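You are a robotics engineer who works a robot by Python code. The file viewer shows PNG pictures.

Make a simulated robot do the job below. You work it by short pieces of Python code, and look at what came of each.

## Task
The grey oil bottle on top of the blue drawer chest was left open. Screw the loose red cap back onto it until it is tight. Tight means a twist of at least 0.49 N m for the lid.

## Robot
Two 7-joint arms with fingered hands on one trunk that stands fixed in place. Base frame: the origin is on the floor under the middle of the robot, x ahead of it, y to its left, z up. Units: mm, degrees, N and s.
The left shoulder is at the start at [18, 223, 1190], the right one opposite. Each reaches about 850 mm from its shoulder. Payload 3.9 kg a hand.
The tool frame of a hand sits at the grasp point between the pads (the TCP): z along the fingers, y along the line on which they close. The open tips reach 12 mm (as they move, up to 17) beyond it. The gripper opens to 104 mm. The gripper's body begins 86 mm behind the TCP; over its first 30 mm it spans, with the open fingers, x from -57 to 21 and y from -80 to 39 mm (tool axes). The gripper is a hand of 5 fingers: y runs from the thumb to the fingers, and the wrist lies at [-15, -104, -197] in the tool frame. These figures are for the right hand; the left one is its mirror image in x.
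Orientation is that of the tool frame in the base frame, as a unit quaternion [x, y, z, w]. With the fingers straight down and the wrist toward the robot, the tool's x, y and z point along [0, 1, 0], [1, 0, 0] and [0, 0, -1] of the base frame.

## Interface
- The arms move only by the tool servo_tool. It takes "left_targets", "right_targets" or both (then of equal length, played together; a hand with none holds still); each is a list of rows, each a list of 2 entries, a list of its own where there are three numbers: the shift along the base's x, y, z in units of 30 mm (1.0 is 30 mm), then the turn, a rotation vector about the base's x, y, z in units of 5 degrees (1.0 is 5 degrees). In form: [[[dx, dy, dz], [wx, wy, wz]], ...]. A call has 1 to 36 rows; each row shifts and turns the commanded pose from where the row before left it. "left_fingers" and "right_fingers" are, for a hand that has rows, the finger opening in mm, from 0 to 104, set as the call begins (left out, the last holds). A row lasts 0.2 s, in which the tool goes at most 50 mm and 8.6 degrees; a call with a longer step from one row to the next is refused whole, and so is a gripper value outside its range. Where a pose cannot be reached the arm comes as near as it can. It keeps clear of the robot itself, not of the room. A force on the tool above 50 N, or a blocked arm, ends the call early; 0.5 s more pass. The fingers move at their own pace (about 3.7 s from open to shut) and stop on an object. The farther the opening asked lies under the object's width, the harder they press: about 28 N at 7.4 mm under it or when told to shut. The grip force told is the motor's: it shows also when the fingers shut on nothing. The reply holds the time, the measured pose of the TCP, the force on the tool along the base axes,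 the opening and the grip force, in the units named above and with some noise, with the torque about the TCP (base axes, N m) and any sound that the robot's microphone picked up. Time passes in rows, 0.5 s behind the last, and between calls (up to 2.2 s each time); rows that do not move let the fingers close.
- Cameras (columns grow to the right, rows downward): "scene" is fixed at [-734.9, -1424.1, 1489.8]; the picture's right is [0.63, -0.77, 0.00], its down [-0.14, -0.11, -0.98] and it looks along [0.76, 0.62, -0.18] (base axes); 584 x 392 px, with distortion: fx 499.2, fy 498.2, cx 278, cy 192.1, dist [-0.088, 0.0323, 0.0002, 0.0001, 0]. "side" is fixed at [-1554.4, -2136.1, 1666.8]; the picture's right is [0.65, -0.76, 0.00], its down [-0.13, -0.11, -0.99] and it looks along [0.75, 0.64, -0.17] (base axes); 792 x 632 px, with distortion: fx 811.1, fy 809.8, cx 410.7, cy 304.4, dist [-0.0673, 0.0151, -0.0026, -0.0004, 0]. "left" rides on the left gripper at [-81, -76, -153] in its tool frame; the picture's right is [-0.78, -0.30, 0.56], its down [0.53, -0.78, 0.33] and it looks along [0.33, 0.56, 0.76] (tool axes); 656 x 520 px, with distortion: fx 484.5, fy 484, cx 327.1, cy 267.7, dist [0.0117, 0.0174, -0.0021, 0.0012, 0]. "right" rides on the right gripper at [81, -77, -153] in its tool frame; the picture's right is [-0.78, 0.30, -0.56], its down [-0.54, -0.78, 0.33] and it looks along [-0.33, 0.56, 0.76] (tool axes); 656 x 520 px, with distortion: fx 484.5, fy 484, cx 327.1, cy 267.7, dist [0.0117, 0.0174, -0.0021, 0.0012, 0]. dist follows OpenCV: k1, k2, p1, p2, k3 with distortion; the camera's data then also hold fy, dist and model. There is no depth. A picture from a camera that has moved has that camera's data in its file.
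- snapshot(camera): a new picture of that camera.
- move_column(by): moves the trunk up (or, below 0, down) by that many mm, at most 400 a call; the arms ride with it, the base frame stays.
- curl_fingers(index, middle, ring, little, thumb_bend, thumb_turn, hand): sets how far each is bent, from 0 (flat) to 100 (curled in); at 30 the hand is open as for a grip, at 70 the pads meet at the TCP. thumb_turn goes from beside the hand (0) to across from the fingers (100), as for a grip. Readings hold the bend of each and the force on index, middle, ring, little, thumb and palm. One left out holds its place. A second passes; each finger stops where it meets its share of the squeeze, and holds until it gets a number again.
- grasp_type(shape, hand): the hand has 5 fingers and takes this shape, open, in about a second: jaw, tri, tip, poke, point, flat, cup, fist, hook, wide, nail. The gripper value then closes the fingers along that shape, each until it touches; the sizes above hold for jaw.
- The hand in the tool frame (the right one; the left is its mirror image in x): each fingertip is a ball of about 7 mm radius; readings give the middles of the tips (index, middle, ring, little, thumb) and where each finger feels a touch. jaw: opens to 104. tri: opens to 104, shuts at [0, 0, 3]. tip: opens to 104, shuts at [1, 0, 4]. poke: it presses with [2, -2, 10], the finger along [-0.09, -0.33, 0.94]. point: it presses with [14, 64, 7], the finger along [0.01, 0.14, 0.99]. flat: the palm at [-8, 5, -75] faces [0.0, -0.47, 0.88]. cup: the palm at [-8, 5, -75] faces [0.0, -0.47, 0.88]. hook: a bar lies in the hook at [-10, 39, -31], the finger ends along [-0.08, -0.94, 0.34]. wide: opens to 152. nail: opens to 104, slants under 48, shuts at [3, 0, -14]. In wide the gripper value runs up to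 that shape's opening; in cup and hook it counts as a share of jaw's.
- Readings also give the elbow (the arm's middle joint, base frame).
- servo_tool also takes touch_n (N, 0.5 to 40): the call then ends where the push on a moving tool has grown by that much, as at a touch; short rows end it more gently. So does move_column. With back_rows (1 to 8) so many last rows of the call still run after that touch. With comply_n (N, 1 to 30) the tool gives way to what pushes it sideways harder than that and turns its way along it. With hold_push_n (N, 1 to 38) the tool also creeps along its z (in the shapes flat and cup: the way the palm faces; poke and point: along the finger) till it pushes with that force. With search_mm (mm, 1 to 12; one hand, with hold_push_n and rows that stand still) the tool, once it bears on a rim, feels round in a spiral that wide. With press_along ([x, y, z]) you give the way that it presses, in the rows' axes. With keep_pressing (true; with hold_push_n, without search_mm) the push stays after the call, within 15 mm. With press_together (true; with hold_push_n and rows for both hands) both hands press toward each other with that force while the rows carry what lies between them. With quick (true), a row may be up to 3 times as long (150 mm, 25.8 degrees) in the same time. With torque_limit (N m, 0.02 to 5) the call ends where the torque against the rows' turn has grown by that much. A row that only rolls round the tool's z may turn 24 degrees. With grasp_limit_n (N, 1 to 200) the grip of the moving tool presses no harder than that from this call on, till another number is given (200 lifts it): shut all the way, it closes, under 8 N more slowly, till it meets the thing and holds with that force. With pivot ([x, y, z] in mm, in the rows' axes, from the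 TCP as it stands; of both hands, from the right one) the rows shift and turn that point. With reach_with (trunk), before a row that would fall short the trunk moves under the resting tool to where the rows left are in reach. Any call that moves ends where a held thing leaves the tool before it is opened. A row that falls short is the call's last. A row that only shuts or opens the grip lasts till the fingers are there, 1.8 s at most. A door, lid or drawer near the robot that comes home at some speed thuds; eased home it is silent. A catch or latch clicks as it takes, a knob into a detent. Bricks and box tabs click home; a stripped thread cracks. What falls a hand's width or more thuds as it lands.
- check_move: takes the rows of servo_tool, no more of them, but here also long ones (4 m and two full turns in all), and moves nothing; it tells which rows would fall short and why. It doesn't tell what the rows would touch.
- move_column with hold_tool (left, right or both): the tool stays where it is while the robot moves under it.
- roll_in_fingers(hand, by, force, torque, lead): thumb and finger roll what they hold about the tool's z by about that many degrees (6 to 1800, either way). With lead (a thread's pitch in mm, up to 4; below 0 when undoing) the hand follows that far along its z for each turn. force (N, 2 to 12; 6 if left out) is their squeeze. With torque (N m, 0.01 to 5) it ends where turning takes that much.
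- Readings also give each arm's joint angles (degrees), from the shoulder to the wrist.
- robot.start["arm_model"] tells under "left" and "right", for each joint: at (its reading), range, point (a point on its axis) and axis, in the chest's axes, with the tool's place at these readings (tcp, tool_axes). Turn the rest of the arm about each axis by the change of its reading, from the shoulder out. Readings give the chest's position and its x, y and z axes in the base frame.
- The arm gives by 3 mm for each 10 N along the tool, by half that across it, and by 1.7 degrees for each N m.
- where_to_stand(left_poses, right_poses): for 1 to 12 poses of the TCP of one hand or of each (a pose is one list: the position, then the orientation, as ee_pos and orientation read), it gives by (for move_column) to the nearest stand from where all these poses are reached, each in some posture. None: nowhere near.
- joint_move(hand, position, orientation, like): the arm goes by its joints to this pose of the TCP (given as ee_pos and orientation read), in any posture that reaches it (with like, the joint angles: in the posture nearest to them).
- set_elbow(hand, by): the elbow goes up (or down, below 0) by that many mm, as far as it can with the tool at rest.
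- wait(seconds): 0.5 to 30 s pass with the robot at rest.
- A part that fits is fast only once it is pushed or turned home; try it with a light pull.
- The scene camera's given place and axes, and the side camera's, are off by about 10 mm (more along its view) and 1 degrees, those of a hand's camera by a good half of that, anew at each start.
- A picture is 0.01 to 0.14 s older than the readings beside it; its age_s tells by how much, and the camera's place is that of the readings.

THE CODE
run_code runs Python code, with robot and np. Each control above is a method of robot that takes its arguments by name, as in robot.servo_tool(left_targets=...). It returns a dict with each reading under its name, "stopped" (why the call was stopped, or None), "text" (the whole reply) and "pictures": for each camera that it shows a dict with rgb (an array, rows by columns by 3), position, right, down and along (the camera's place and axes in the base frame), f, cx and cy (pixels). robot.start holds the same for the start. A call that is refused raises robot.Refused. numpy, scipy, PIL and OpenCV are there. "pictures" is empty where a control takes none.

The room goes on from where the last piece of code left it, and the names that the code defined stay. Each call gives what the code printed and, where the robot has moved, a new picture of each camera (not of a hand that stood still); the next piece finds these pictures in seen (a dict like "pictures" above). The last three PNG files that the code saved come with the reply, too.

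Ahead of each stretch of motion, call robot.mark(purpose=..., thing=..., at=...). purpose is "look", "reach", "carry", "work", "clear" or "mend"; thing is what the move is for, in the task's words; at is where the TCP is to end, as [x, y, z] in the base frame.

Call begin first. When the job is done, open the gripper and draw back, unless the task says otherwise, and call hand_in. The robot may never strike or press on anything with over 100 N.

Request:
begin()

```text
The code runs in /workdir/runs/start0.
time_s: 0.0
left_ee_pos: [363.7, -62.1, 1402.7]
left_orientation: [0.707, 0.707, 0.0, 0.0]
left_ft_force: [0.5, -0.5, 0.5]
left_wrist_torque: [0.01, 0.0, 0.01]
left_width: 103.8
left_gripper_force: 0.0
left_shape: jaw
left_bend: [30.0, 30.0, 30.0, 30.0, 30.0, 97.0]
left_finger forces: [0.0, 0.0, 0.0, 0.0, 0.0, 0.0]
left_fingertips: [[-6.8, 57.8, 2.6], [11.2, 59.4, 4.2], [28.2, 60.1, -0.8], [42.6, 56.6, -18.4], [-0.3, -58.6, 1.8]]
left_joint angles: [142.6, 2.0, -75.8, 67.6, 97.9, -108.5, 68.8]
left_elbow: [221.6, 217.0, 1448.6]
right_ee_pos: [271.8, -341.0, 1334.0]
right_orientation: [0.708, 0.706, 0.001, -0.001]
right_ft_force: [0.0, -0.2, 0.5]
right_wrist_torque: [0.0, 0.02, -0.01]
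right_width: 103.8
right_gripper_force: 0.1
right_shape: jaw
right_bend: [30.0, 30.0, 30.0, 30.0, 30.0, 97.0]
right_finger forces: [0.0, 0.0, 0.0, 0.1, 0.0, 0.0]
right_fingertips: [[5.9, 58.2, 3.1], [-11.5, 59.5, 3.8], [-28.9, 59.2, -0.8], [-43.4, 56.9, -18.5], [-0.3, -59.8, 1.5]]
right_joint angles: [16.8, 116.0, 41.3, 109.5, -61.6, 96.9, -144.8]
right_elbow: [-11.7, -509.9, 1344.7]
trunk travel left (down, up): [-305.0, 87.0]
chest position: [-22.6, -2.4, 1189.6]
chest axes: [[0.9996, -0.0002, -0.0282], [0.0002, 1.0, 0.002], [0.0282, -0.002, 0.9996]]
at 0 s; pictures: scene, right, left, side
```

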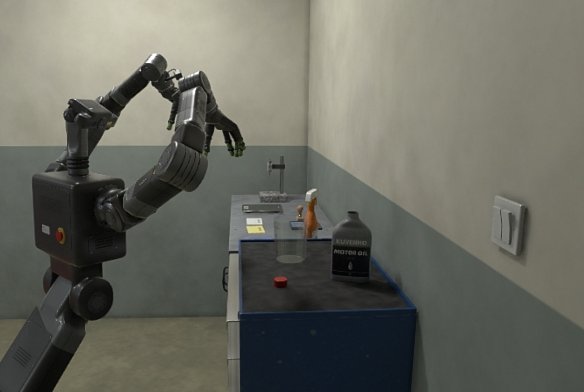

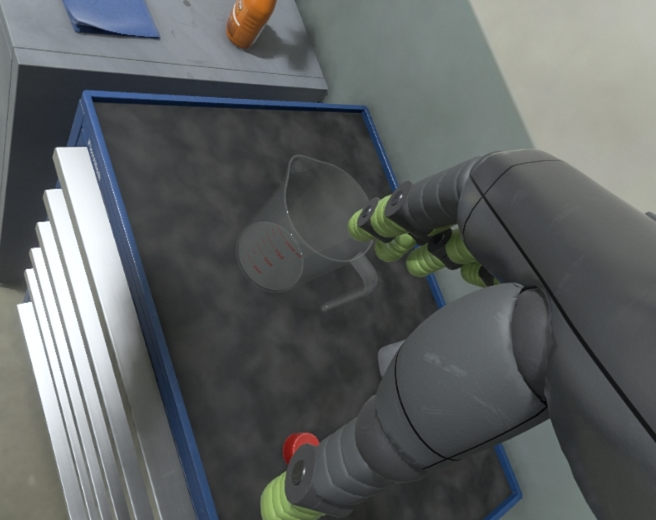

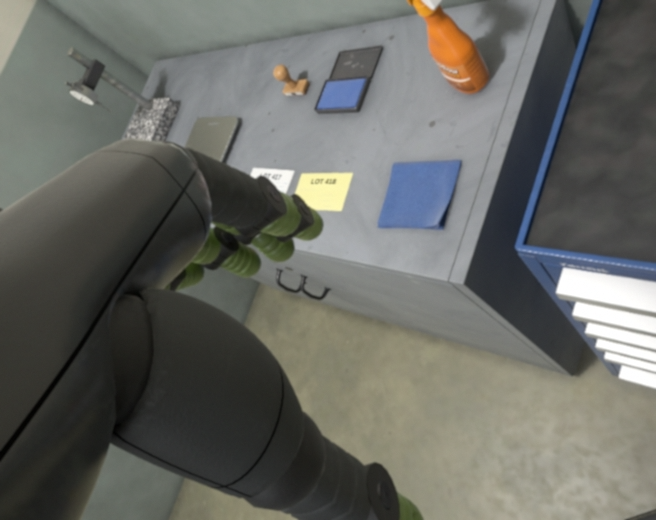

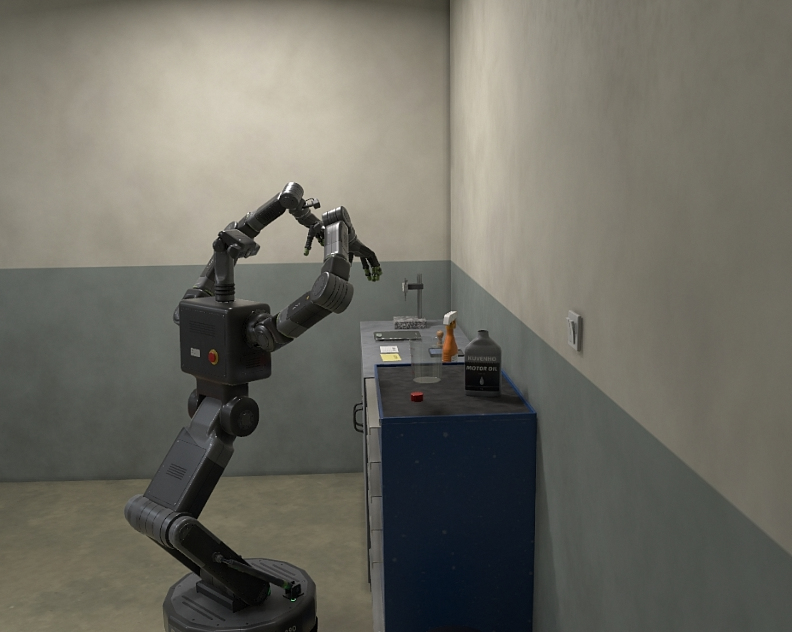

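```python
import numpy as np, cv2
from PIL import Image
S=robot.start
print(S.keys())
P=S['pictures']
for k,p in P.items():
    print(k,{a:b for a,b in p.items() if a!='rgb'})
print(S['arm_model'])
def crop(p,box,s,name):
    im=Image.fromarray(np.asarray(p['rgb']).astype('uint8')).crop(box)
    im=im.resize((im.width*s,im.height*s),Image.BICUBIC); im.save(name)
crop(P['scene'],(225,180,425,330),6,'a.png')
crop(P['side'],(360,300,550,440),6,'b.png')
crop(P['right'],(200,120,560,520),3,'c.png')
```

```text
dict_keys(['stopped', 'text', 'time_s', 'left_ee_pos', 'left_orientation', 'left_ft_force', 'left_wrist_torque', 'left_width', 'left_gripper_force', 'left_shape', 'left_bend', 'left_finger forces', 'left_fingertips', 'left_joint angles', 'left_elbow', 'right_ee_pos', 'right_orientation', 'right_ft_force', 'right_wrist_torque', 'right_width', 'right_gripper_force', 'right_shape', 'right_bend', 'right_finger forces', 'right_fingertips', 'right_joint angles', 'right_elbow', 'trunk travel left (down, up)', 'chest position', 'chest axes', 'pictures', 'arm_model'])
scene {'position': array([ -734.9, -1424.1,  1489.8]), 'right': array([ 0.634 , -0.7734,  0.    ]), 'down': array([-0.1364, -0.1118, -0.9843]), 'along': array([ 0.7612,  0.624 , -0.1764]), 'f': 499.2, 'cx': 278.0, 'cy': 192.1, 'fy': 498.2, 'dist': array([-0.088 ,  0.0323,  0.0002,  0.0001,  0.    ]), 'model': 'radial', 'age_s': 0.025}
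right {'position': array([ 193.7, -259.9, 1487.6]), 'right': array([ 0.2958, -0.7767,  0.5562]), 'down': array([-0.7763, -0.5347, -0.3338]), 'along': array([ 0.5567, -0.3331, -0.7611]), 'f': 484.5, 'cx': 327.1, 'cy': 267.7, 'fy': 484.0, 'dist': array([ 0.0117,  0.0174, -0.0021,  0.0012,  0.    ]), 'model': 'radial', 'age_s': 0.039}
left {'position': array([ 285.2, -142.5, 1555.4]), 'right': array([-0.295 , -0.7769, -0.5563]), 'down': array([-0.7773,  0.5337, -0.3331]), 'along': array([ 0.5557,  0.3342, -0.7613]), 'f': 484.5, 'cx': 327.1, 'cy': 267.7, 'fy': 484.0, 'dist': array([ 0.0117,  0.0174, -0.0021,  0.0012,  0.    ]), 'model': 'radial', 'age_s': 0.037}
side {'position': array([-1554.4, -2136.1,  1666.8]), 'right': array([ 0.6516, -0.7586,  0.    ]), 'down': array([-0.1271, -0.1091, -0.9859]), 'along': array([ 0.7479,  0.6423, -0.1675]), 'f': 811.1, 'cx': 410.7, 'cy': 304.4, 'fy': 809.8, 'dist': array([-0.0673,  0.0151, -0.0026, -0.0004,  0.    ]), 'model': 'radial', 'age_s': 0.039}
{'left': {'at': [142.59, 2.0, -75.83, 67.61, 97.86, -108.53, 68.76], 'range': [[-66.0, 170.0], [-23.0, 147.0], [-147.0, 147.0], [2.0, 144.0], [-164.0, 164.0], [-115.0, 115.0], [-172.0, 172.0]], 'point': [[40.5, 156.0, 0.3], [40.5, 225.5, 0.2], [100.2, 229.1, 78.1], [236.1, 218.0, 263.7], [255.5, 140.8, 322.1], [270.0, -40.5, 418.1], [304.3, -40.7, 375.1]], 'axis': [[-0.0001, -1.0, 0.002], [-0.794, 0.0013, 0.6079], [-0.6075, -0.0364, -0.7935], [0.775, -0.2459, -0.5821], [-0.0706, 0.8817, -0.4665], [-0.7281, -0.3653, -0.5801], [-0.624, 0.0029, 0.7814]], 'slides': [False, False, False, False, False, False, False], 'tcp': [380.0, -56.3, 223.9], 'tool_axes': [[-0.0007, 1.0, -0.0043], [0.9996, 0.0008, 0.0281], [0.0281, -0.0043, -0.9996]]}, 'right': {'at': [16.81, 115.97, 41.26, 109.51, -61.55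, 96.89, -144.78], 'range': [[-66.0, 170.0], [-23.0, 147.0], [-147.0, 147.0], [2.0, 144.0], [-164.0, 164.0], [-115.0, 115.0], [-172.0, 172.0]], 'point': [[40.5, -151.1, 0.9], [40.5, -220.6, 1.1], [28.1, -308.9, 42.4], [10.0, -509.1, 154.7], [65.4, -468.5, 225.8], [180.4, -350.6, 348.8], [214.7, -350.7, 305.9]], 'axis': [[-0.0001, -1.0, 0.002], [-0.9574, -0.0005, -0.2888], [-0.1265, -0.8982, 0.421], [-0.8266, 0.3301, 0.4558], [0.5592, 0.5737, 0.5985], [-0.45, 0.8164, -0.3621], [0.6242, -0.0024, -0.7812]], 'slides': [False, False, False, False, False, False, False], 'tcp': [290.4, -336.1, 154.6], 'tool_axes': [[0.0008, 1.0, -0.0025], [0.9996, -0.0007, 0.0284], [0.0284, -0.0025, -0.9996]]}}
at 0 s; pictures: a.png, b.png, c.png
```

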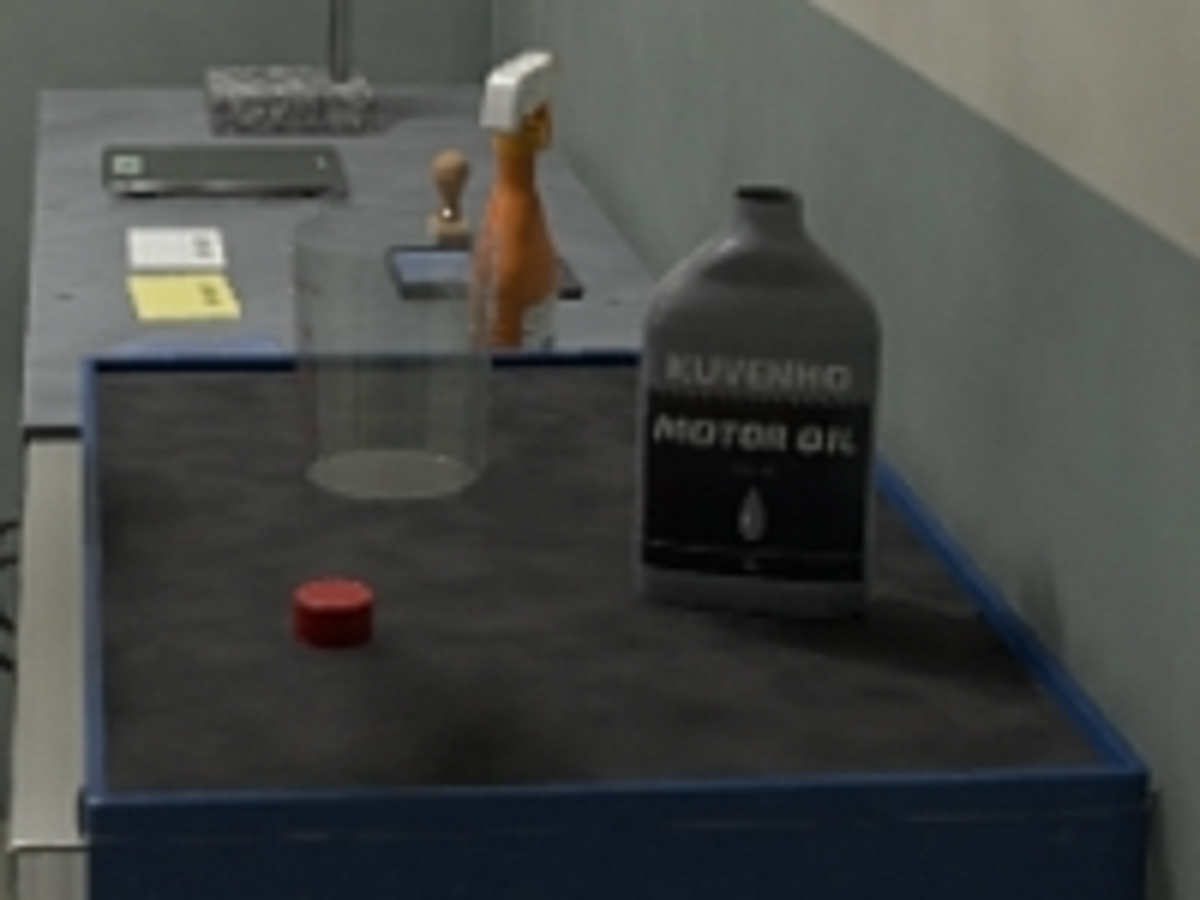

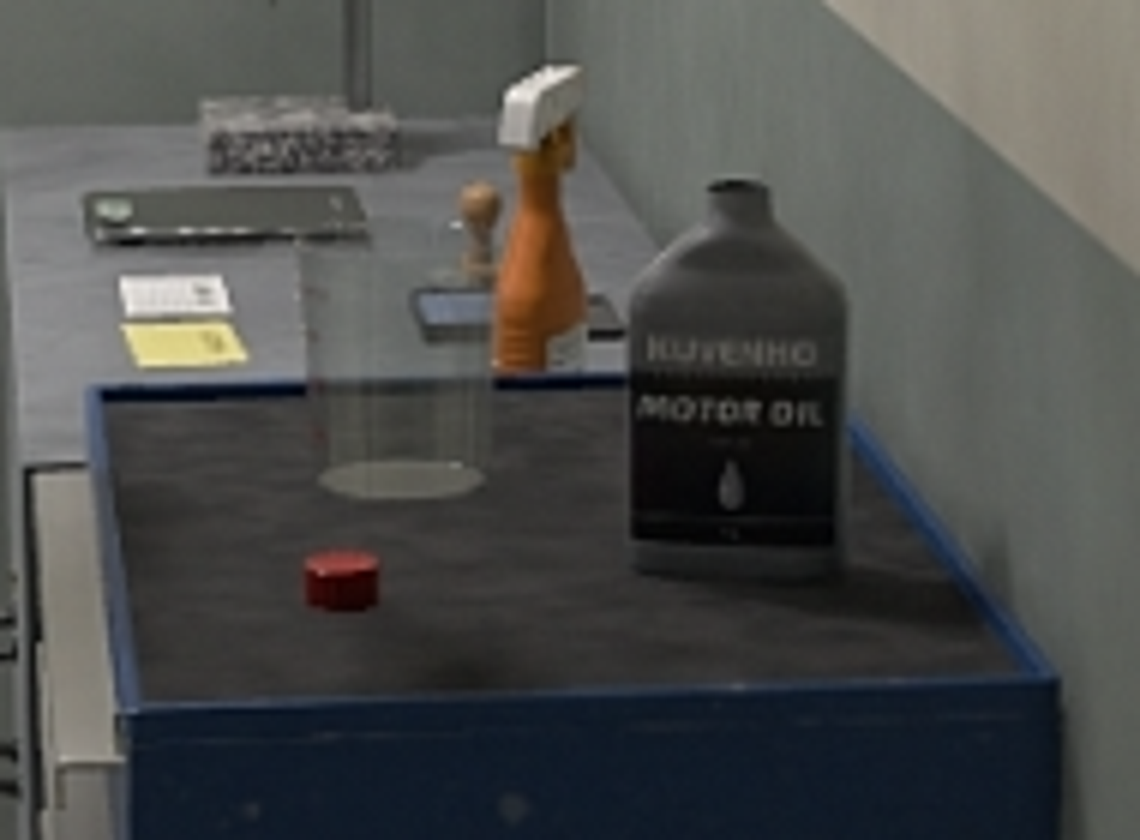

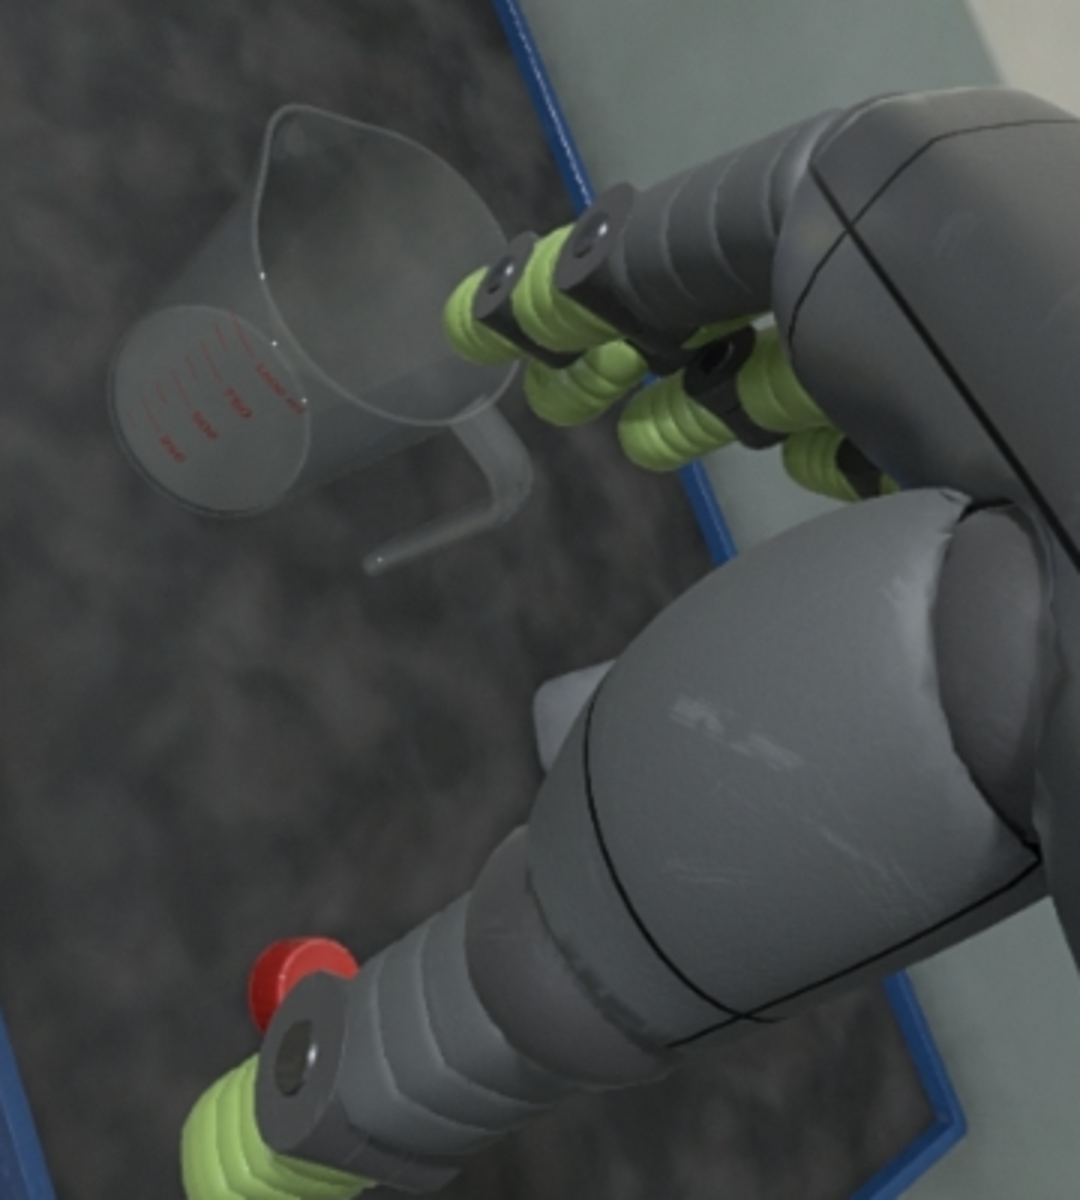

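```python
from scipy.spatial.transform import Rotation as Rot
from scipy.optimize import least_squares
np.set_printoptions(precision=2,suppress=True)
def Kof(p): return np.array([[p['f'],0,p['cx']],[0,p.get('fy',p['f']),p['cy']],[0,0,1.]])
def Rof(p): return np.array([p['right'],p['down'],p['along']],float)
def ray(p,u,v):
    x=cv2.undistortPoints(np.array([[[u,v]]],float),Kof(p),np.array(p['dist'],float))[0,0]
    d=Rof(p).T@np.array([x[0],x[1],1.]); return np.array(p['position'],float),d/np.linalg.norm(d)
def proj(p,X):
    X=np.atleast_2d(np.array(X,float)); c=(X-p['position'])@Rof(p).T
    uv,_=cv2.projectPoints(c,np.zeros(3),np.zeros(3),Kof(p),np.array(p['dist'],float)); return uv[:,0]
def tri(obs):
    A=np.zeros((3,3));b=np.zeros(3)
    rs=[ray(*o) for o in obs]
    for o,d in rs:
        M=np.eye(3)-np.outer(d,d);A+=M;b+=M@o
    X=np.linalg.solve(A,b)
    return X,[round(float(np.linalg.norm(np.cross(X-o,d))),1) for o,d in rs]
def onz(p,u,v,z):
    o,d=ray(p,u,v); return o+d*(z-o[2])/d[2]
sc=lambda x,y:(P['scene'],225+x/6-.5,180+y/6-.5)
sd=lambda x,y:(P['side'],360+x/6-.5,300+y/6-.5)
rc=lambda x,y:(P['right'],200+x/3-.5,120+y/3-.5)
print('FL',tri([sc(83,357),sd(86,387),(P['right'],84,91),(P['left'],516,247)]))
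print('FL hands',tri([(P['right'],84,91),(P['left'],516,247)]))
print('NR',tri([sc(1147,770),sd(1058,679),(P['right'],521,496)]))
print('cap top',tri([sc(334,594),sd(342,563),rc(318,985)]))
print('jug bottom',tri([sc(392,474),sd(402,480),rc(212,408)]))
print('neck',tri([sc(767,193),sd(738,186)]))
```

```text
FL (array([ 584.43, -129.51,  961.36]), [20.4, 18.6, 11.4, 9.3])
FL hands (array([ 545.91, -135.56, 1021.83]), [2.2, 2.2])
NR (array([ 424.74, -929.93,  961.81]), [6.9, 9.7, 2.8])
cap top (array([ 339.28, -542.35,  971.56]), [13.2, 12.1, 1.3])
jug bottom (array([ 550.67, -410.55,  951.99]), [15.9, 13.7, 2.2])
neck (array([ 363.6 , -770.77, 1200.87]), [10.7, 10.7])
at 0 s; pictures: none, as the robot has not moved
```

```python
def snap(cam,n=4):
    ps=[robot.snapshot(camera=cam)['pictures'][cam] for _ in range(n)]
    p=dict(ps[-1]); p['rgb']=np.mean([q['rgb'].astype(float) for q in ps],0)
    for k in ('position','right','down','along'): p[k]=np.mean([q[k] for q in ps],0)
    return p
A0={c:snap(c,5) for c in ('scene','side','right','left')}
def crop(p,box,s,name,pts=None,gain=1.0,gamma=1.0,grid=0):
    a=np.clip(255*(np.asarray(p['rgb'],float)*gain/255)**gamma,0,255).astype('uint8')
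    a=a[box[1]:box[3],box[0]:box[2]]
    a=cv2.resize(a,None,fx=s,fy=s,interpolation=cv2.INTER_CUBIC).copy()
    if grid:
        for x in range(-(-box[0]//grid)*grid,box[2],grid):
            X=int((x-box[0]+.5)*s); cv2.line(a,(X,0),(X,8),(255,255,0),1); cv2.putText(a,str(x),(X-10,20),0,.35,(255,255,0),1)
        for y in range(-(-box[1]//grid)*grid,box[3],grid):
            Y=int((y-box[1]+.5)*s); cv2.line(a,(0,Y),(8,Y),(255,255,0),1); cv2.putText(a,str(y),(10,Y+4),0,.35,(255,255,0),1)
    if pts is not None:
        for u,v in pts:
            if abs(u)<5000 and abs(v)<5000: cv2.circle(a,(int(round((u-box[0]+.5)*s-.5)),int(round((v-box[1]+.5)*s-.5))),1 if len(pts)>30 else 2,(255,0,255),-1)
    Image.fromarray(a).save(name)
def tips(r,h):
    return Rot.from_quat(r[h+'_orientation']).apply(r[h+'_fingertips'])+np.array(r[h+'_ee_pos'])
T=np.vstack([tips(S,'left'),tips(S,'right')])
crop(A0['scene'],(140,50,260,170),9,'a.png',proj(A0['scene'],T),gamma=.7)
crop(A0['side'],(280,180,400,300),9,'b.png',proj(A0['side'],T),gamma=.7)
crop(A0['right'],(0,0,656,520),2,'c.png',proj(A0['right'],T[5:]))
print(proj(A0['scene'],T),proj(A0['side'],T),proj(A0['right'],T[5:]),proj(A0['left'],T[:5]))
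print(robot.snapshot(camera='scene')['text'])
```

```text
[[188.12 129.18]
 [185.13 129.46]
 [182.12 127.9 ]
 [178.59 122.87]
 [160.12 130.38]
 [223.19 155.86]
 [227.53 156.45]
 [231.54 155.34]
 [234.38 149.81]
 [195.09 158.83]] [[330.86 243.68]
 [327.66 243.79]
 [324.46 242.08]
 [320.86 236.96]
 [304.85 245.76]
 [367.94 272.02]
 [372.13 272.66]
 [376.   271.72]
 [378.79 266.68]
 [343.17 275.34]] [[352.86 238.61]
 [380.79 257.79]
 [414.02 274.88]
 [463.19 283.33]
 [271.71 520.44]] [[302.73 234.61]
 [274.61 254.79]
 [240.88 269.41]
 [192.47 279.52]
 [383.03 513.23]]
taken
at 0 s; pictures: a.png, b.png, c.png
```

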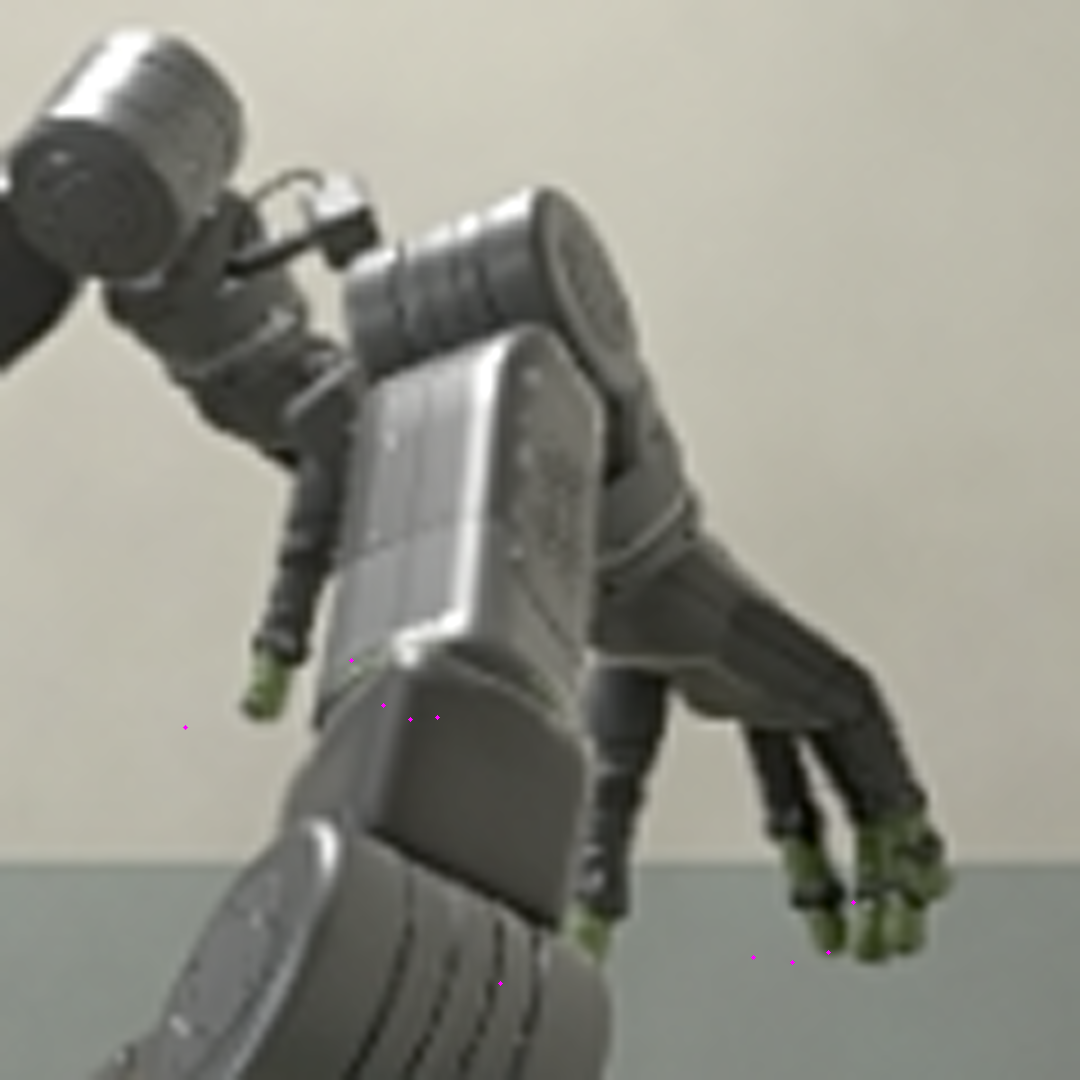

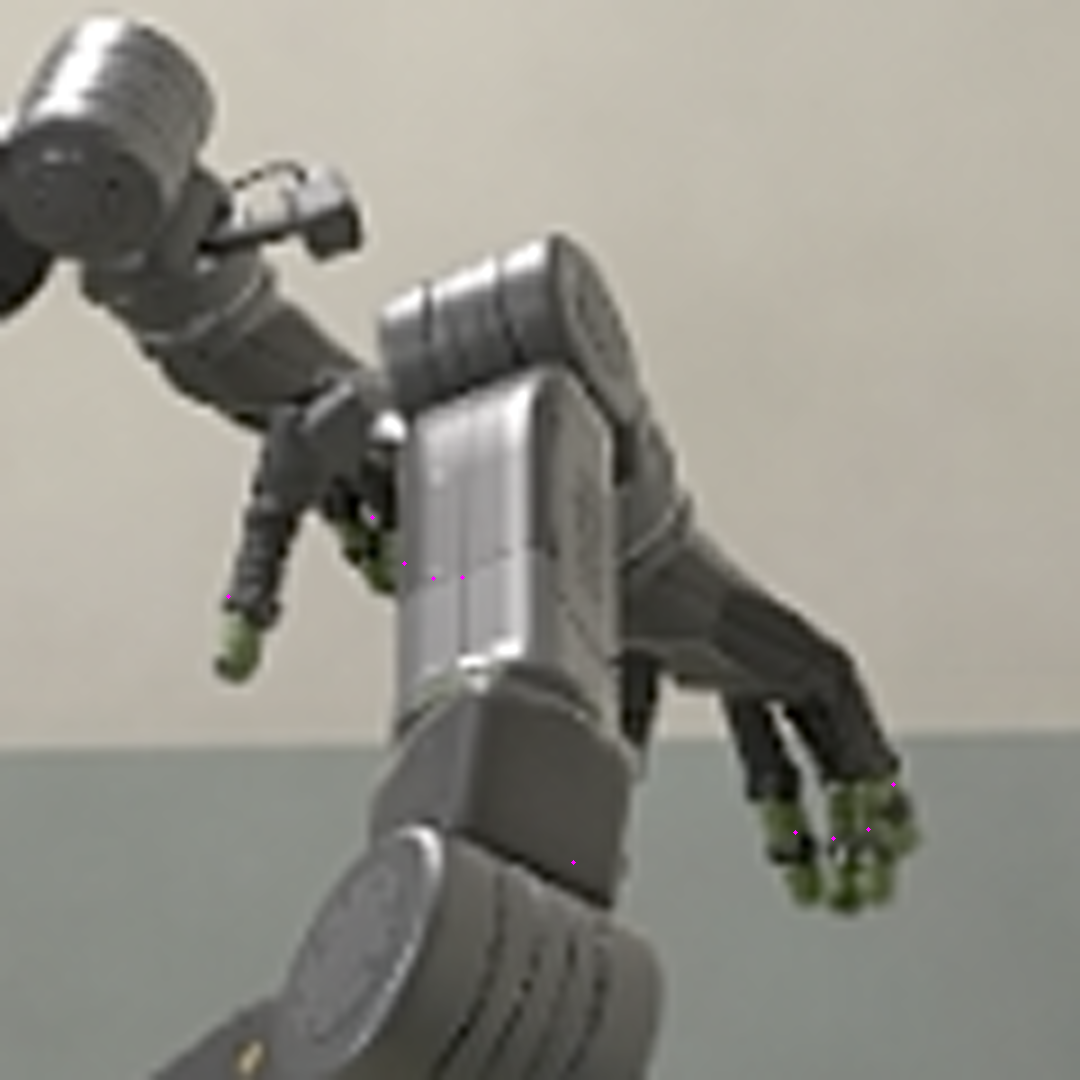

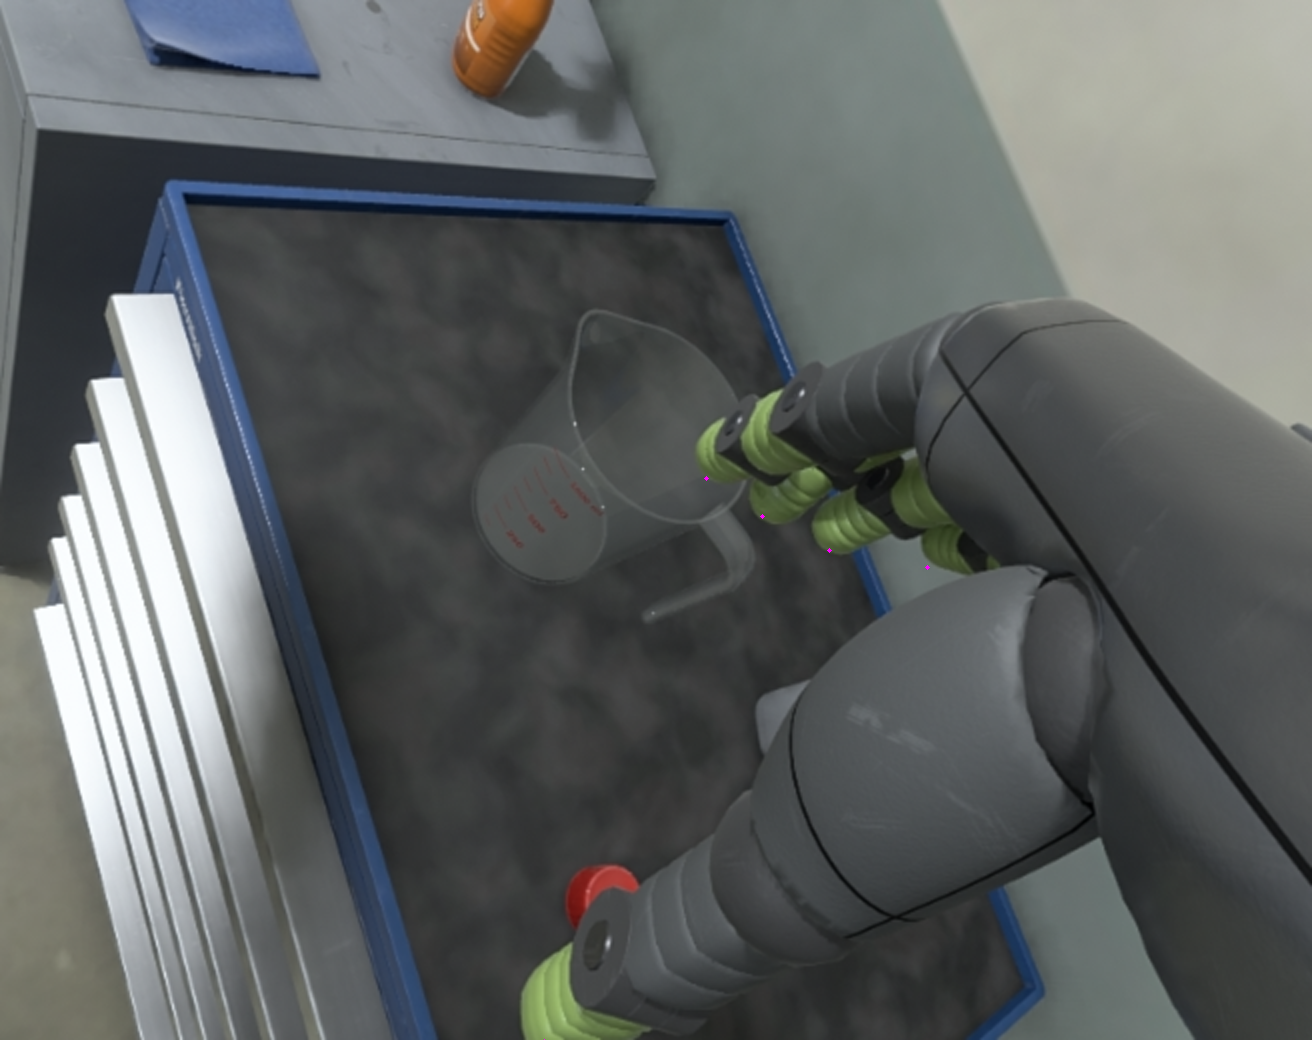

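```python
crop(A0['left'],(0,0,656,520),2,'a.png',proj(A0['left'],T[:5]))
crop(A0['scene'],(225,180,425,330),7,'b.png',gamma=.65)
crop(A0['side'],(355,300,550,440),7,'c.png',gamma=.65)
```

```text
at 0 s; pictures: a.png, b.png, c.png
```

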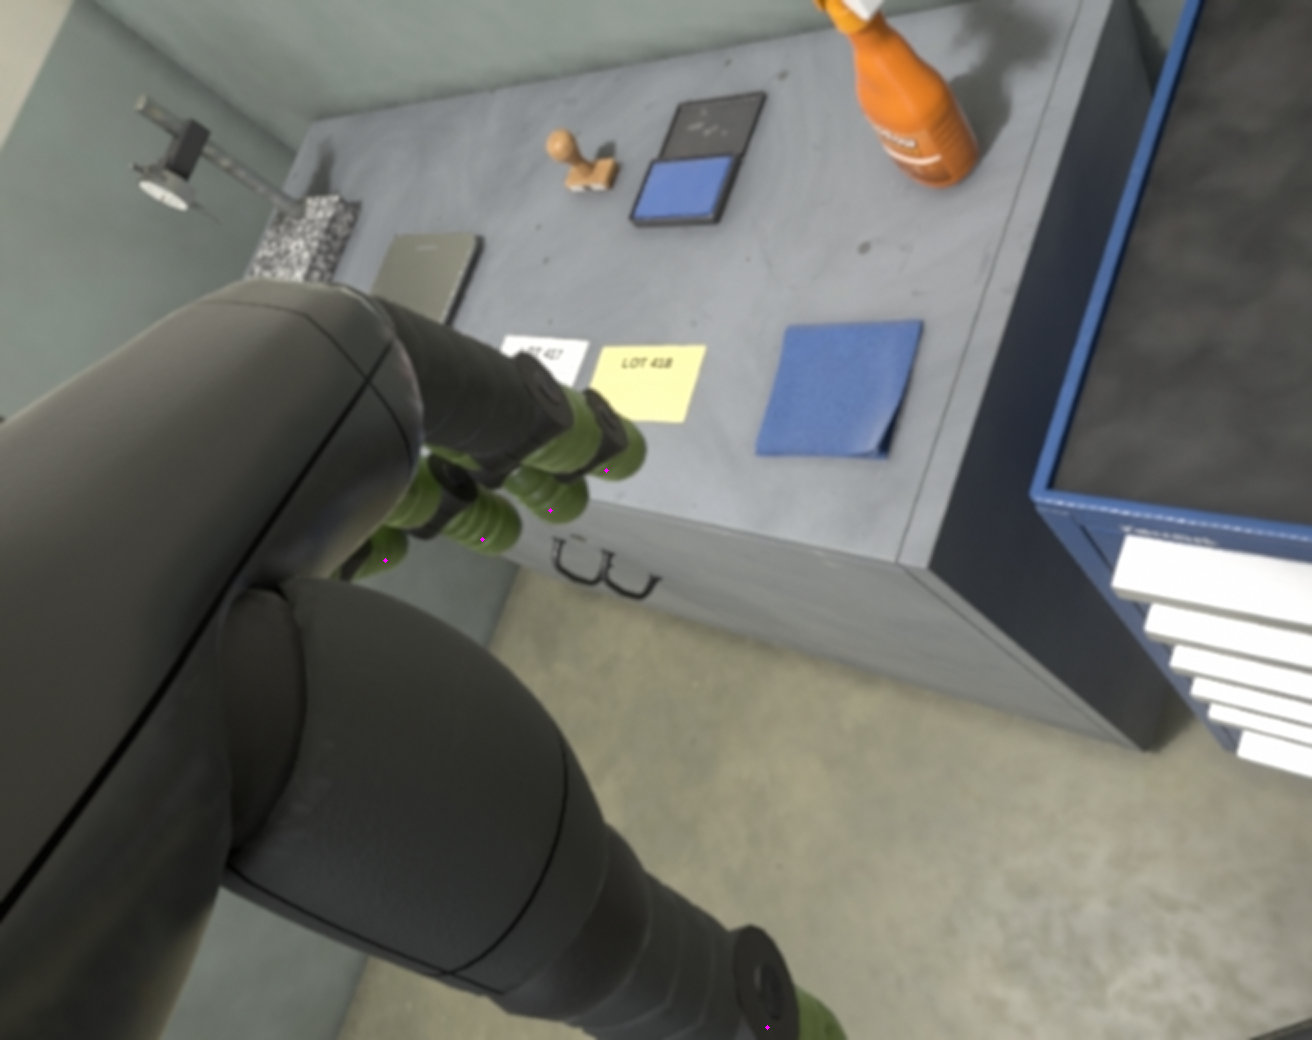

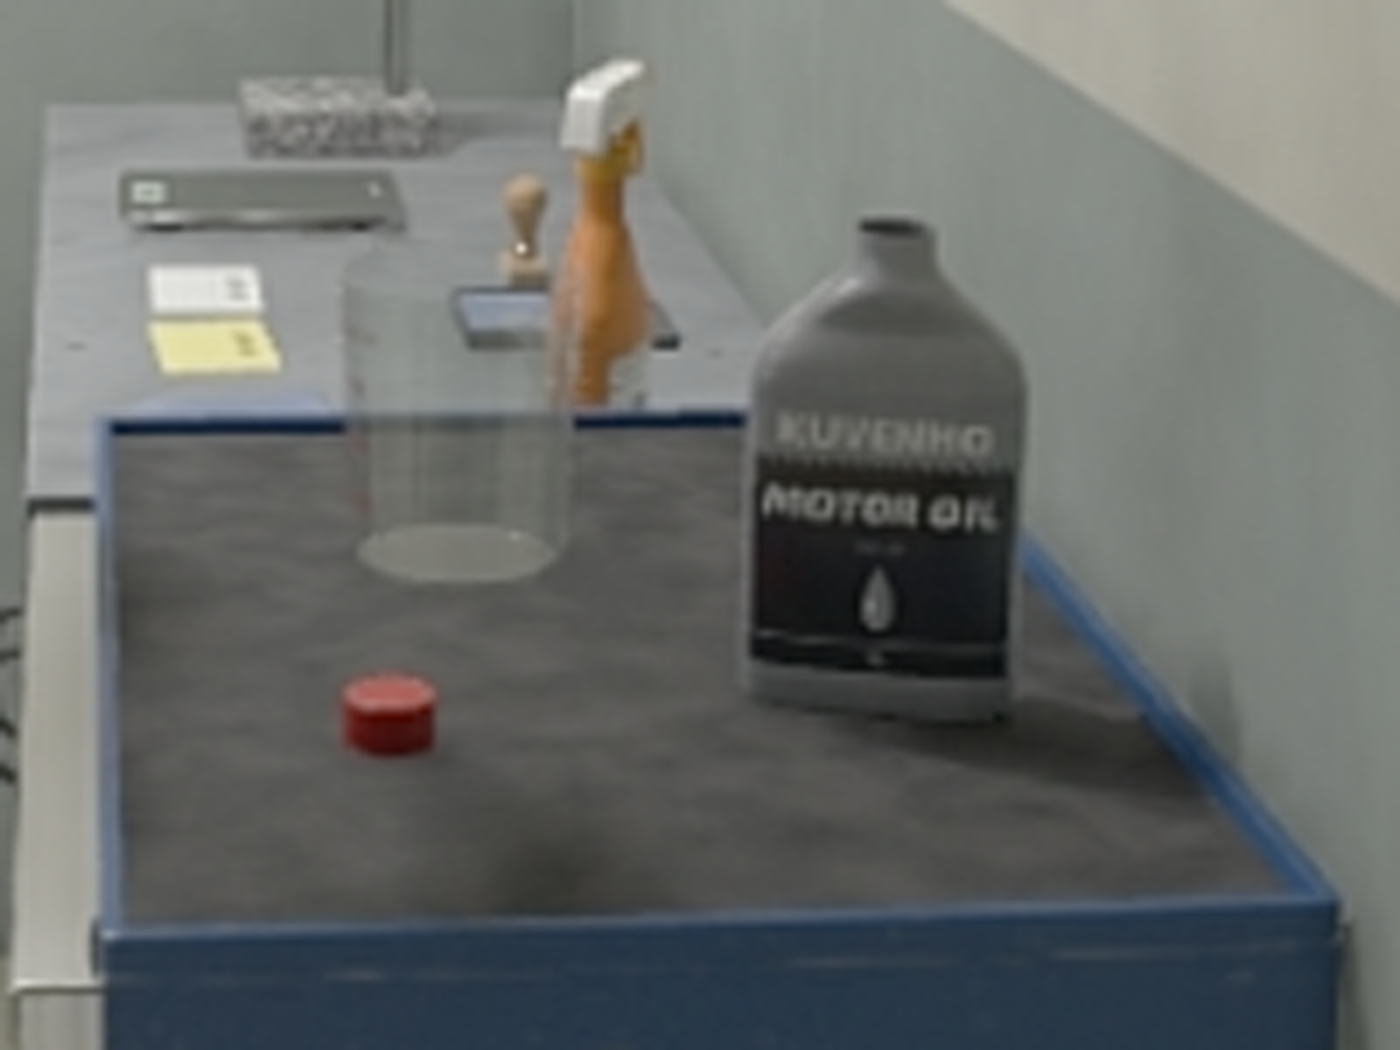

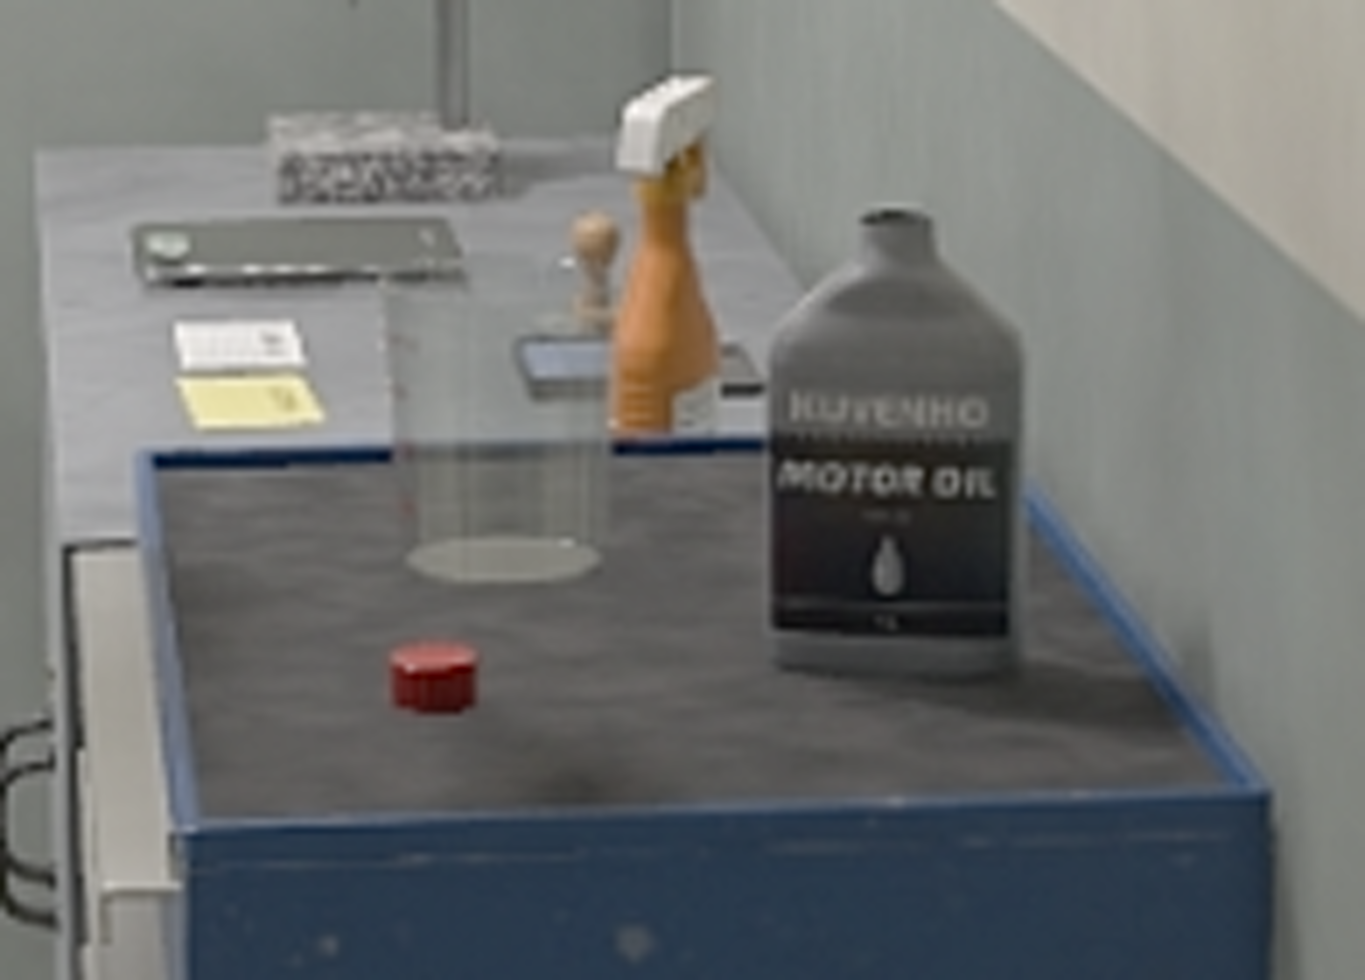

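```python
sc=lambda x,y:('scene',A0['scene'],225+x/7-.5,180+y/7-.5)
sd=lambda x,y:('side',A0['side'],355+x/7-.5,300+y/7-.5)
sc9=lambda x,y:('scene',A0['scene'],140+x/9-.5,50+y/9-.5)
sd9=lambda x,y:('side',A0['side'],280+x/9-.5,180+y/9-.5)
rr=lambda x,y:('right',A0['right'],x/2-.5,y/2-.5)
ll=lambda x,y:('left',A0['left'],x/2-.5,y/2-.5)
nomR=np.array([[6,59,3],[-11,59,4],[-28,60,0],[-43,57,-19],[0,-60,2]],float)
known=[(T[4],sc9(262,700),.6),(T[5],sc9(828,935),.6),(T[6],sc9(870,942),.6),(T[7],sc9(903,932),.6),(T[8],sc9(930,882),.6),
 (T[4],sd9(236,663),.6),(T[5],sd9(806,888),.6),(T[6],sd9(845,893),.6),(T[7],sd9(875,885),.6),(T[8],sd9(897,838),.6),
 (T[5],rr(726,452),2.5),(T[6],rr(779,495),2.5),(T[7],rr(841,525),2.5),(T[8],rr(951,541),2.5),
 (T[0],ll(617,450),2.5),(T[1],ll(560,494),2.5),(T[2],ll(493,526),2.5),(T[3],ll(380,544),2.5)]
feat={'FL':[sc(97,416),sd(136,452),rr(168,181),ll(1033,495)],
'NR':[sc(1338,897),sd(1272,790),rr(1044,991)],
'NL':[sc(103,935),sd(180,832)],
'FR':[rr(733,212)],
'jug':[sc(457,553),sd(503,560),rr(541,513)],
'stamp':[sc(526,195),sd(595,235),ll(561,145)],
'y1':[sc(281,369),sd(326,421),ll(706,345)],
'y2':[sc(163,373),sd(195,428),ll(685,421)],
'y3':[sc(264,321),sd(306,375),ll(602,347)],
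'w1':[sc(265,310),sd(307,365),ll(589,340)],
'w2':[sc(257,266),sd(295,321),ll(506,336)],
'cab':[sc(27,498),sd(63,543),ll(930,568),rr(36,129)],
'cloth':[rr(319,76),ll(922,320)],
'spot':[rr(374,6),ll(864,247)],
'h1':[rr(112,295),ll(1112,585),sc(30,513),sd(78,553)],
'h2':[rr(174,294),ll(1127,535)],
}
cams=['scene','side','right','left']
def corr(p,c):
    q=dict(p); R=Rof(p); q['position']=np.array(p['position'])+R.T@c[:3]
    R2=Rot.from_rotvec(np.radians(c[3:])).as_matrix().T@R
    q['right'],q['down'],q['along']=R2; return q
def BA(feat,known,extra=None,init={}):
    names=list(feat)
    X0=[init[n] if n in init else (tri([o[1:4] for o in feat[n]])[0] if len(feat[n])>2 else onz(*feat[n][0][1:4],950)) for n in names]
    def res(x,verbose=False):
        C={c:x[6*i:6*i+6] for i,c in enumerate(cams)}; X=dict(zip(names,x[24:].reshape(-1,3))); r=[]
        for c in cams:
            s=np.array([8,8,15,.8,.8,.8]) if c in('scene','side') else np.array([4,4,6,.5,.5,.5]); r+=list(C[c]/s)
        for Xk,(c,p,u,v),s in known:
            e=proj(corr(p,C[c]),Xk)[0]-[u,v]; r+=list(e/s)
            if verbose: print('k',c,e)
        for n in names:
            es=[]
            for c,p,u,v in feat[n]:
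                e=proj(corr(p,C[c]),X[n])[0]-[u,v]; r+=list(e/(.5 if c in('scene','side') else 1.0)); es.append(np.round(e,1))
            if verbose: print(n,X[n],*es)
        r+=[X[k][2]-X['FL'][2] for k in('NR','NL','FR')]
        r+=list((X['FL']+X['NR']-X['NL']-X['FR'])[:2])
        a=X['FR']-X['FL'];b=X['NL']-X['FL']; r.append(a@b/np.linalg.norm(b))
        r+=[(X[k][2]-X['cab'][2])/1.5 for k in('y1','y2','y3','w1','w2','spot')]
        if extra: r+=list(extra(C,X))
        return np.array(r)
    o=least_squares(res,np.r_[np.zeros(24),np.ravel(X0)],loss='soft_l1',f_scale=2,x_scale='jac')
    res(o.x,True)
    cov=np.linalg.inv(o.jac.T@o.jac); sd_=np.sqrt(np.diag(cov))
    return {c:o.x[6*i:6*i+6] for i,c in enumerate(cams)},dict(zip(names,o.x[24:].reshape(-1,3))),dict(zip(names,sd_[24:].reshape(-1,3)))
C,X,SD=BA(feat,known)
print(C,SD['jug'])
cc=lambda o:(corr(o[1],C[o[0]]),o[2],o[3])
print('cap',tri([cc(sc(390,693)),cc(sd(434,657)),cc(rr(612,897))]))
print('neck',tri([cc(sc(895,226)),cc(sd(897,217))]))
```

```text
k scene [0.11 0.03]
k scene [0.06 0.05]
k scene [-0.26 -0.09]
k scene [ 0.09 -0.05]
k scene [0.   0.02]
k side [-0.27 -0.35]
k side [-0.26  0.07]
k side [-0.4  0.1]
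k side [0.12 0.  ]
k side [0.4  0.16]
k right [-0.88  0.33]
k right [ 0.41 -1.64]
k right [2.69 0.58]
k right [-2.58  0.66]
k left [0.25 0.05]
k left [-0.69 -0.34]
k left [-2.42 -0.77]
k left [3.34 0.88]
FL [ 572.15 -122.34  968.57] [0.2 0. ] [ 0.4 -0.1] [-0.4  0.3] [-0.5  0.5]
NR [ 413.2  -920.32  968.64] [ 0.2 -0.1] [-0.1  0.1] [-0.2  0.2]
NL [  92.62 -596.82  968.26] [-0.2 -0.1] [ 0.4 -0.2]
FR [ 892.64 -445.89  968.65] [0.1 0.3]
jug [ 529.12 -406.97  962.65] [-0.3  0.1] [-0.1  0.2] [ 0.7 -0.3]
stamp [1202.94   72.27  961.26] [-0.2  0.1] [ 0.2 -0.2] [0.  0.2]
y1 [907.44  41.79 898.64] [ 0.1 -0.2] [0.1 0.1] [-0.   0.4]
y2 [847.36  90.52 898.85] [ 0.1 -0.1] [0.4 0. ] [-0.1  0.9]
y3 [995.83 138.23 897.85] [-0.2 -0.2] [-0.3 -0. ] [ 0.3 -1. ]
w1 [1012.6   150.18  898.99] [0.1 0.1] [0.  0.1] [-0.2  0.2]
w2 [1103.95  241.7   898.91] [-0.1  0.2] [-0.   0.2] [-0.2 -0.4]
cab [599.97 -35.79 898.57] [-0.2 -0.2] [-0.3  0.1] [-0.4 -0.2] [0.5 0.3]
cloth [ 789.74 -125.39  894.73] [ 0.2 -0. ] [-0.   0.2]
spot [ 886.57 -120.67  898.38] [-0.2 -0.4] [ 0.5 -0.1]
h1 [ 513.34 -131.11  927.54] [-0.3 -0.2] [ 0.3 -0.2] [0.4 0.4] [-0.3 -0.3]
h2 [ 536.92 -154.46  927.01] [-0.3  0.1] [ 0.1 -0.3]
{'scene': array([-4.48, -4.25,  0.37, -0.38, -0.75, -0.57]), 'side': array([ 1.17, -2.05, -0.89,  0.35, -0.11,  0.77]), 'right': array([-3.55,  3.89,  0.71, -0.48, -0.1 ,  0.02]), 'left': array([-1.18,  1.96, 10.8 , -0.46, -0.5 ,  0.29])} [2.54 1.95 2.31]
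cap (array([ 325.72, -535.69,  980.11]), [0.5, 0.6, 0.2])
neck (array([ 500.97, -664.67, 1169.83]), [0.3, 0.3])
at 0 s; pictures: none, as the robot has not moved
```

```python
print('mat corner',tri([cc(sc(112,434)),cc(sd(155,470)),cc(rr(188,205)),cc(ll(1055,487))]))
for z in (956,959):
  print(z)
  for o in [sc(752,703),sc(880,716),sc(985,724),sc(1012,716),sd(775,668),sd(900,676),sd(990,681),sd(1022,674),rr(757,698),rr(763,752),sc(390,756),sd(434,713)]:
    print(o[0],onz(*cc(o),z))
sC=corr(A0['scene'],C['scene']); dC=corr(A0['side'],C['side'])
for nm,p,Xp,w in [('cap',sC,[326,-536,980],(437-343)/7),('cap',dC,[326,-536,980],(478-390)/7),('neck',sC,[501,-665,1170],(934-857)/7),('neck',dC,[501,-665,1170],(934-861)/7),('body',sC,[501,-665,1100],(1027-750)/7)]:
    print(nm,w*((np.array(Xp)-p['position'])@p['along'])/p['f'])
def qz(yaw):  # fingers down, tool y at this azimuth
    return (Rot.from_euler('z',yaw,degrees=True)*Rot.from_quat([.70711,.70711,0,0]))
for yaw in (-120,-90,-60,-30,0,30,60):
    print(yaw,robot.where_to_stand(right_poses=[[501,-665,1170,*qz(yaw).as_quat()]])['text'])
def frame(y,z):
    z=np.array(z,float);z/=np.linalg.norm(z);y=np.array(y,float);y-=z*(y@z);y/=np.linalg.norm(y)
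    return Rot.from_matrix(np.c_[np.cross(y,z),y,z])
for az in(-90,-75,-60):
    a=np.radians(az);q=frame([-np.sin(a),np.cos(a),0],[np.cos(a),np.sin(a),0])
    print(az,robot.where_to_stand(left_poses=[[490,-635,1080,*q.as_quat()]])['text'])
```

```text
mat corner (array([ 571.64, -135.38,  961.07]), [1.5, 1.1, 1.0, 1.5])
956
scene [ 468.28 -621.65  956.  ]
scene [ 491.14 -672.43  956.  ]
scene [ 512.28 -711.88  956.  ]
scene [ 528.24 -715.85  956.  ]
side [ 475.08 -614.89  956.  ]
side [ 499.1  -668.36  956.  ]
side [ 517.23 -705.78  956.  ]
side [ 535.78 -710.7   956.  ]
right [ 502.29 -610.75  956.  ]
right [ 467.9  -627.45  956.  ]
scene [ 317.49 -543.08  956.  ]
side [ 321.8  -538.62  956.  ]
959
scene [ 461.56 -626.1   959.  ]
scene [ 484.3 -676.6  959. ]
scene [ 505.31 -715.83  959.  ]
scene [ 521.18 -719.78  959.  ]
side [ 466.54 -621.29  959.  ]
side [ 490.47 -674.54  959.  ]
side [ 508.51 -711.81  959.  ]
side [ 526.99 -716.71  959.  ]
right [ 500.51 -608.76  959.  ]
right [ 466.32 -625.36  959.  ]
scene [ 311.61 -547.97  959.  ]
side [ 313.91 -545.35  959.  ]
cap 39.08685408855062
cap 39.49688413453646
neck 32.35107445194341
neck 32.98311569611859
body 117.39549508317353
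-120 by: None
-90 by: None
-60 by: 0.0
-30 by: 0.0
0 by: None
30 by: None
60 by: None
-90 by: None
-75 by: None
-60 by: None
at 0 s; pictures: scene, side
```

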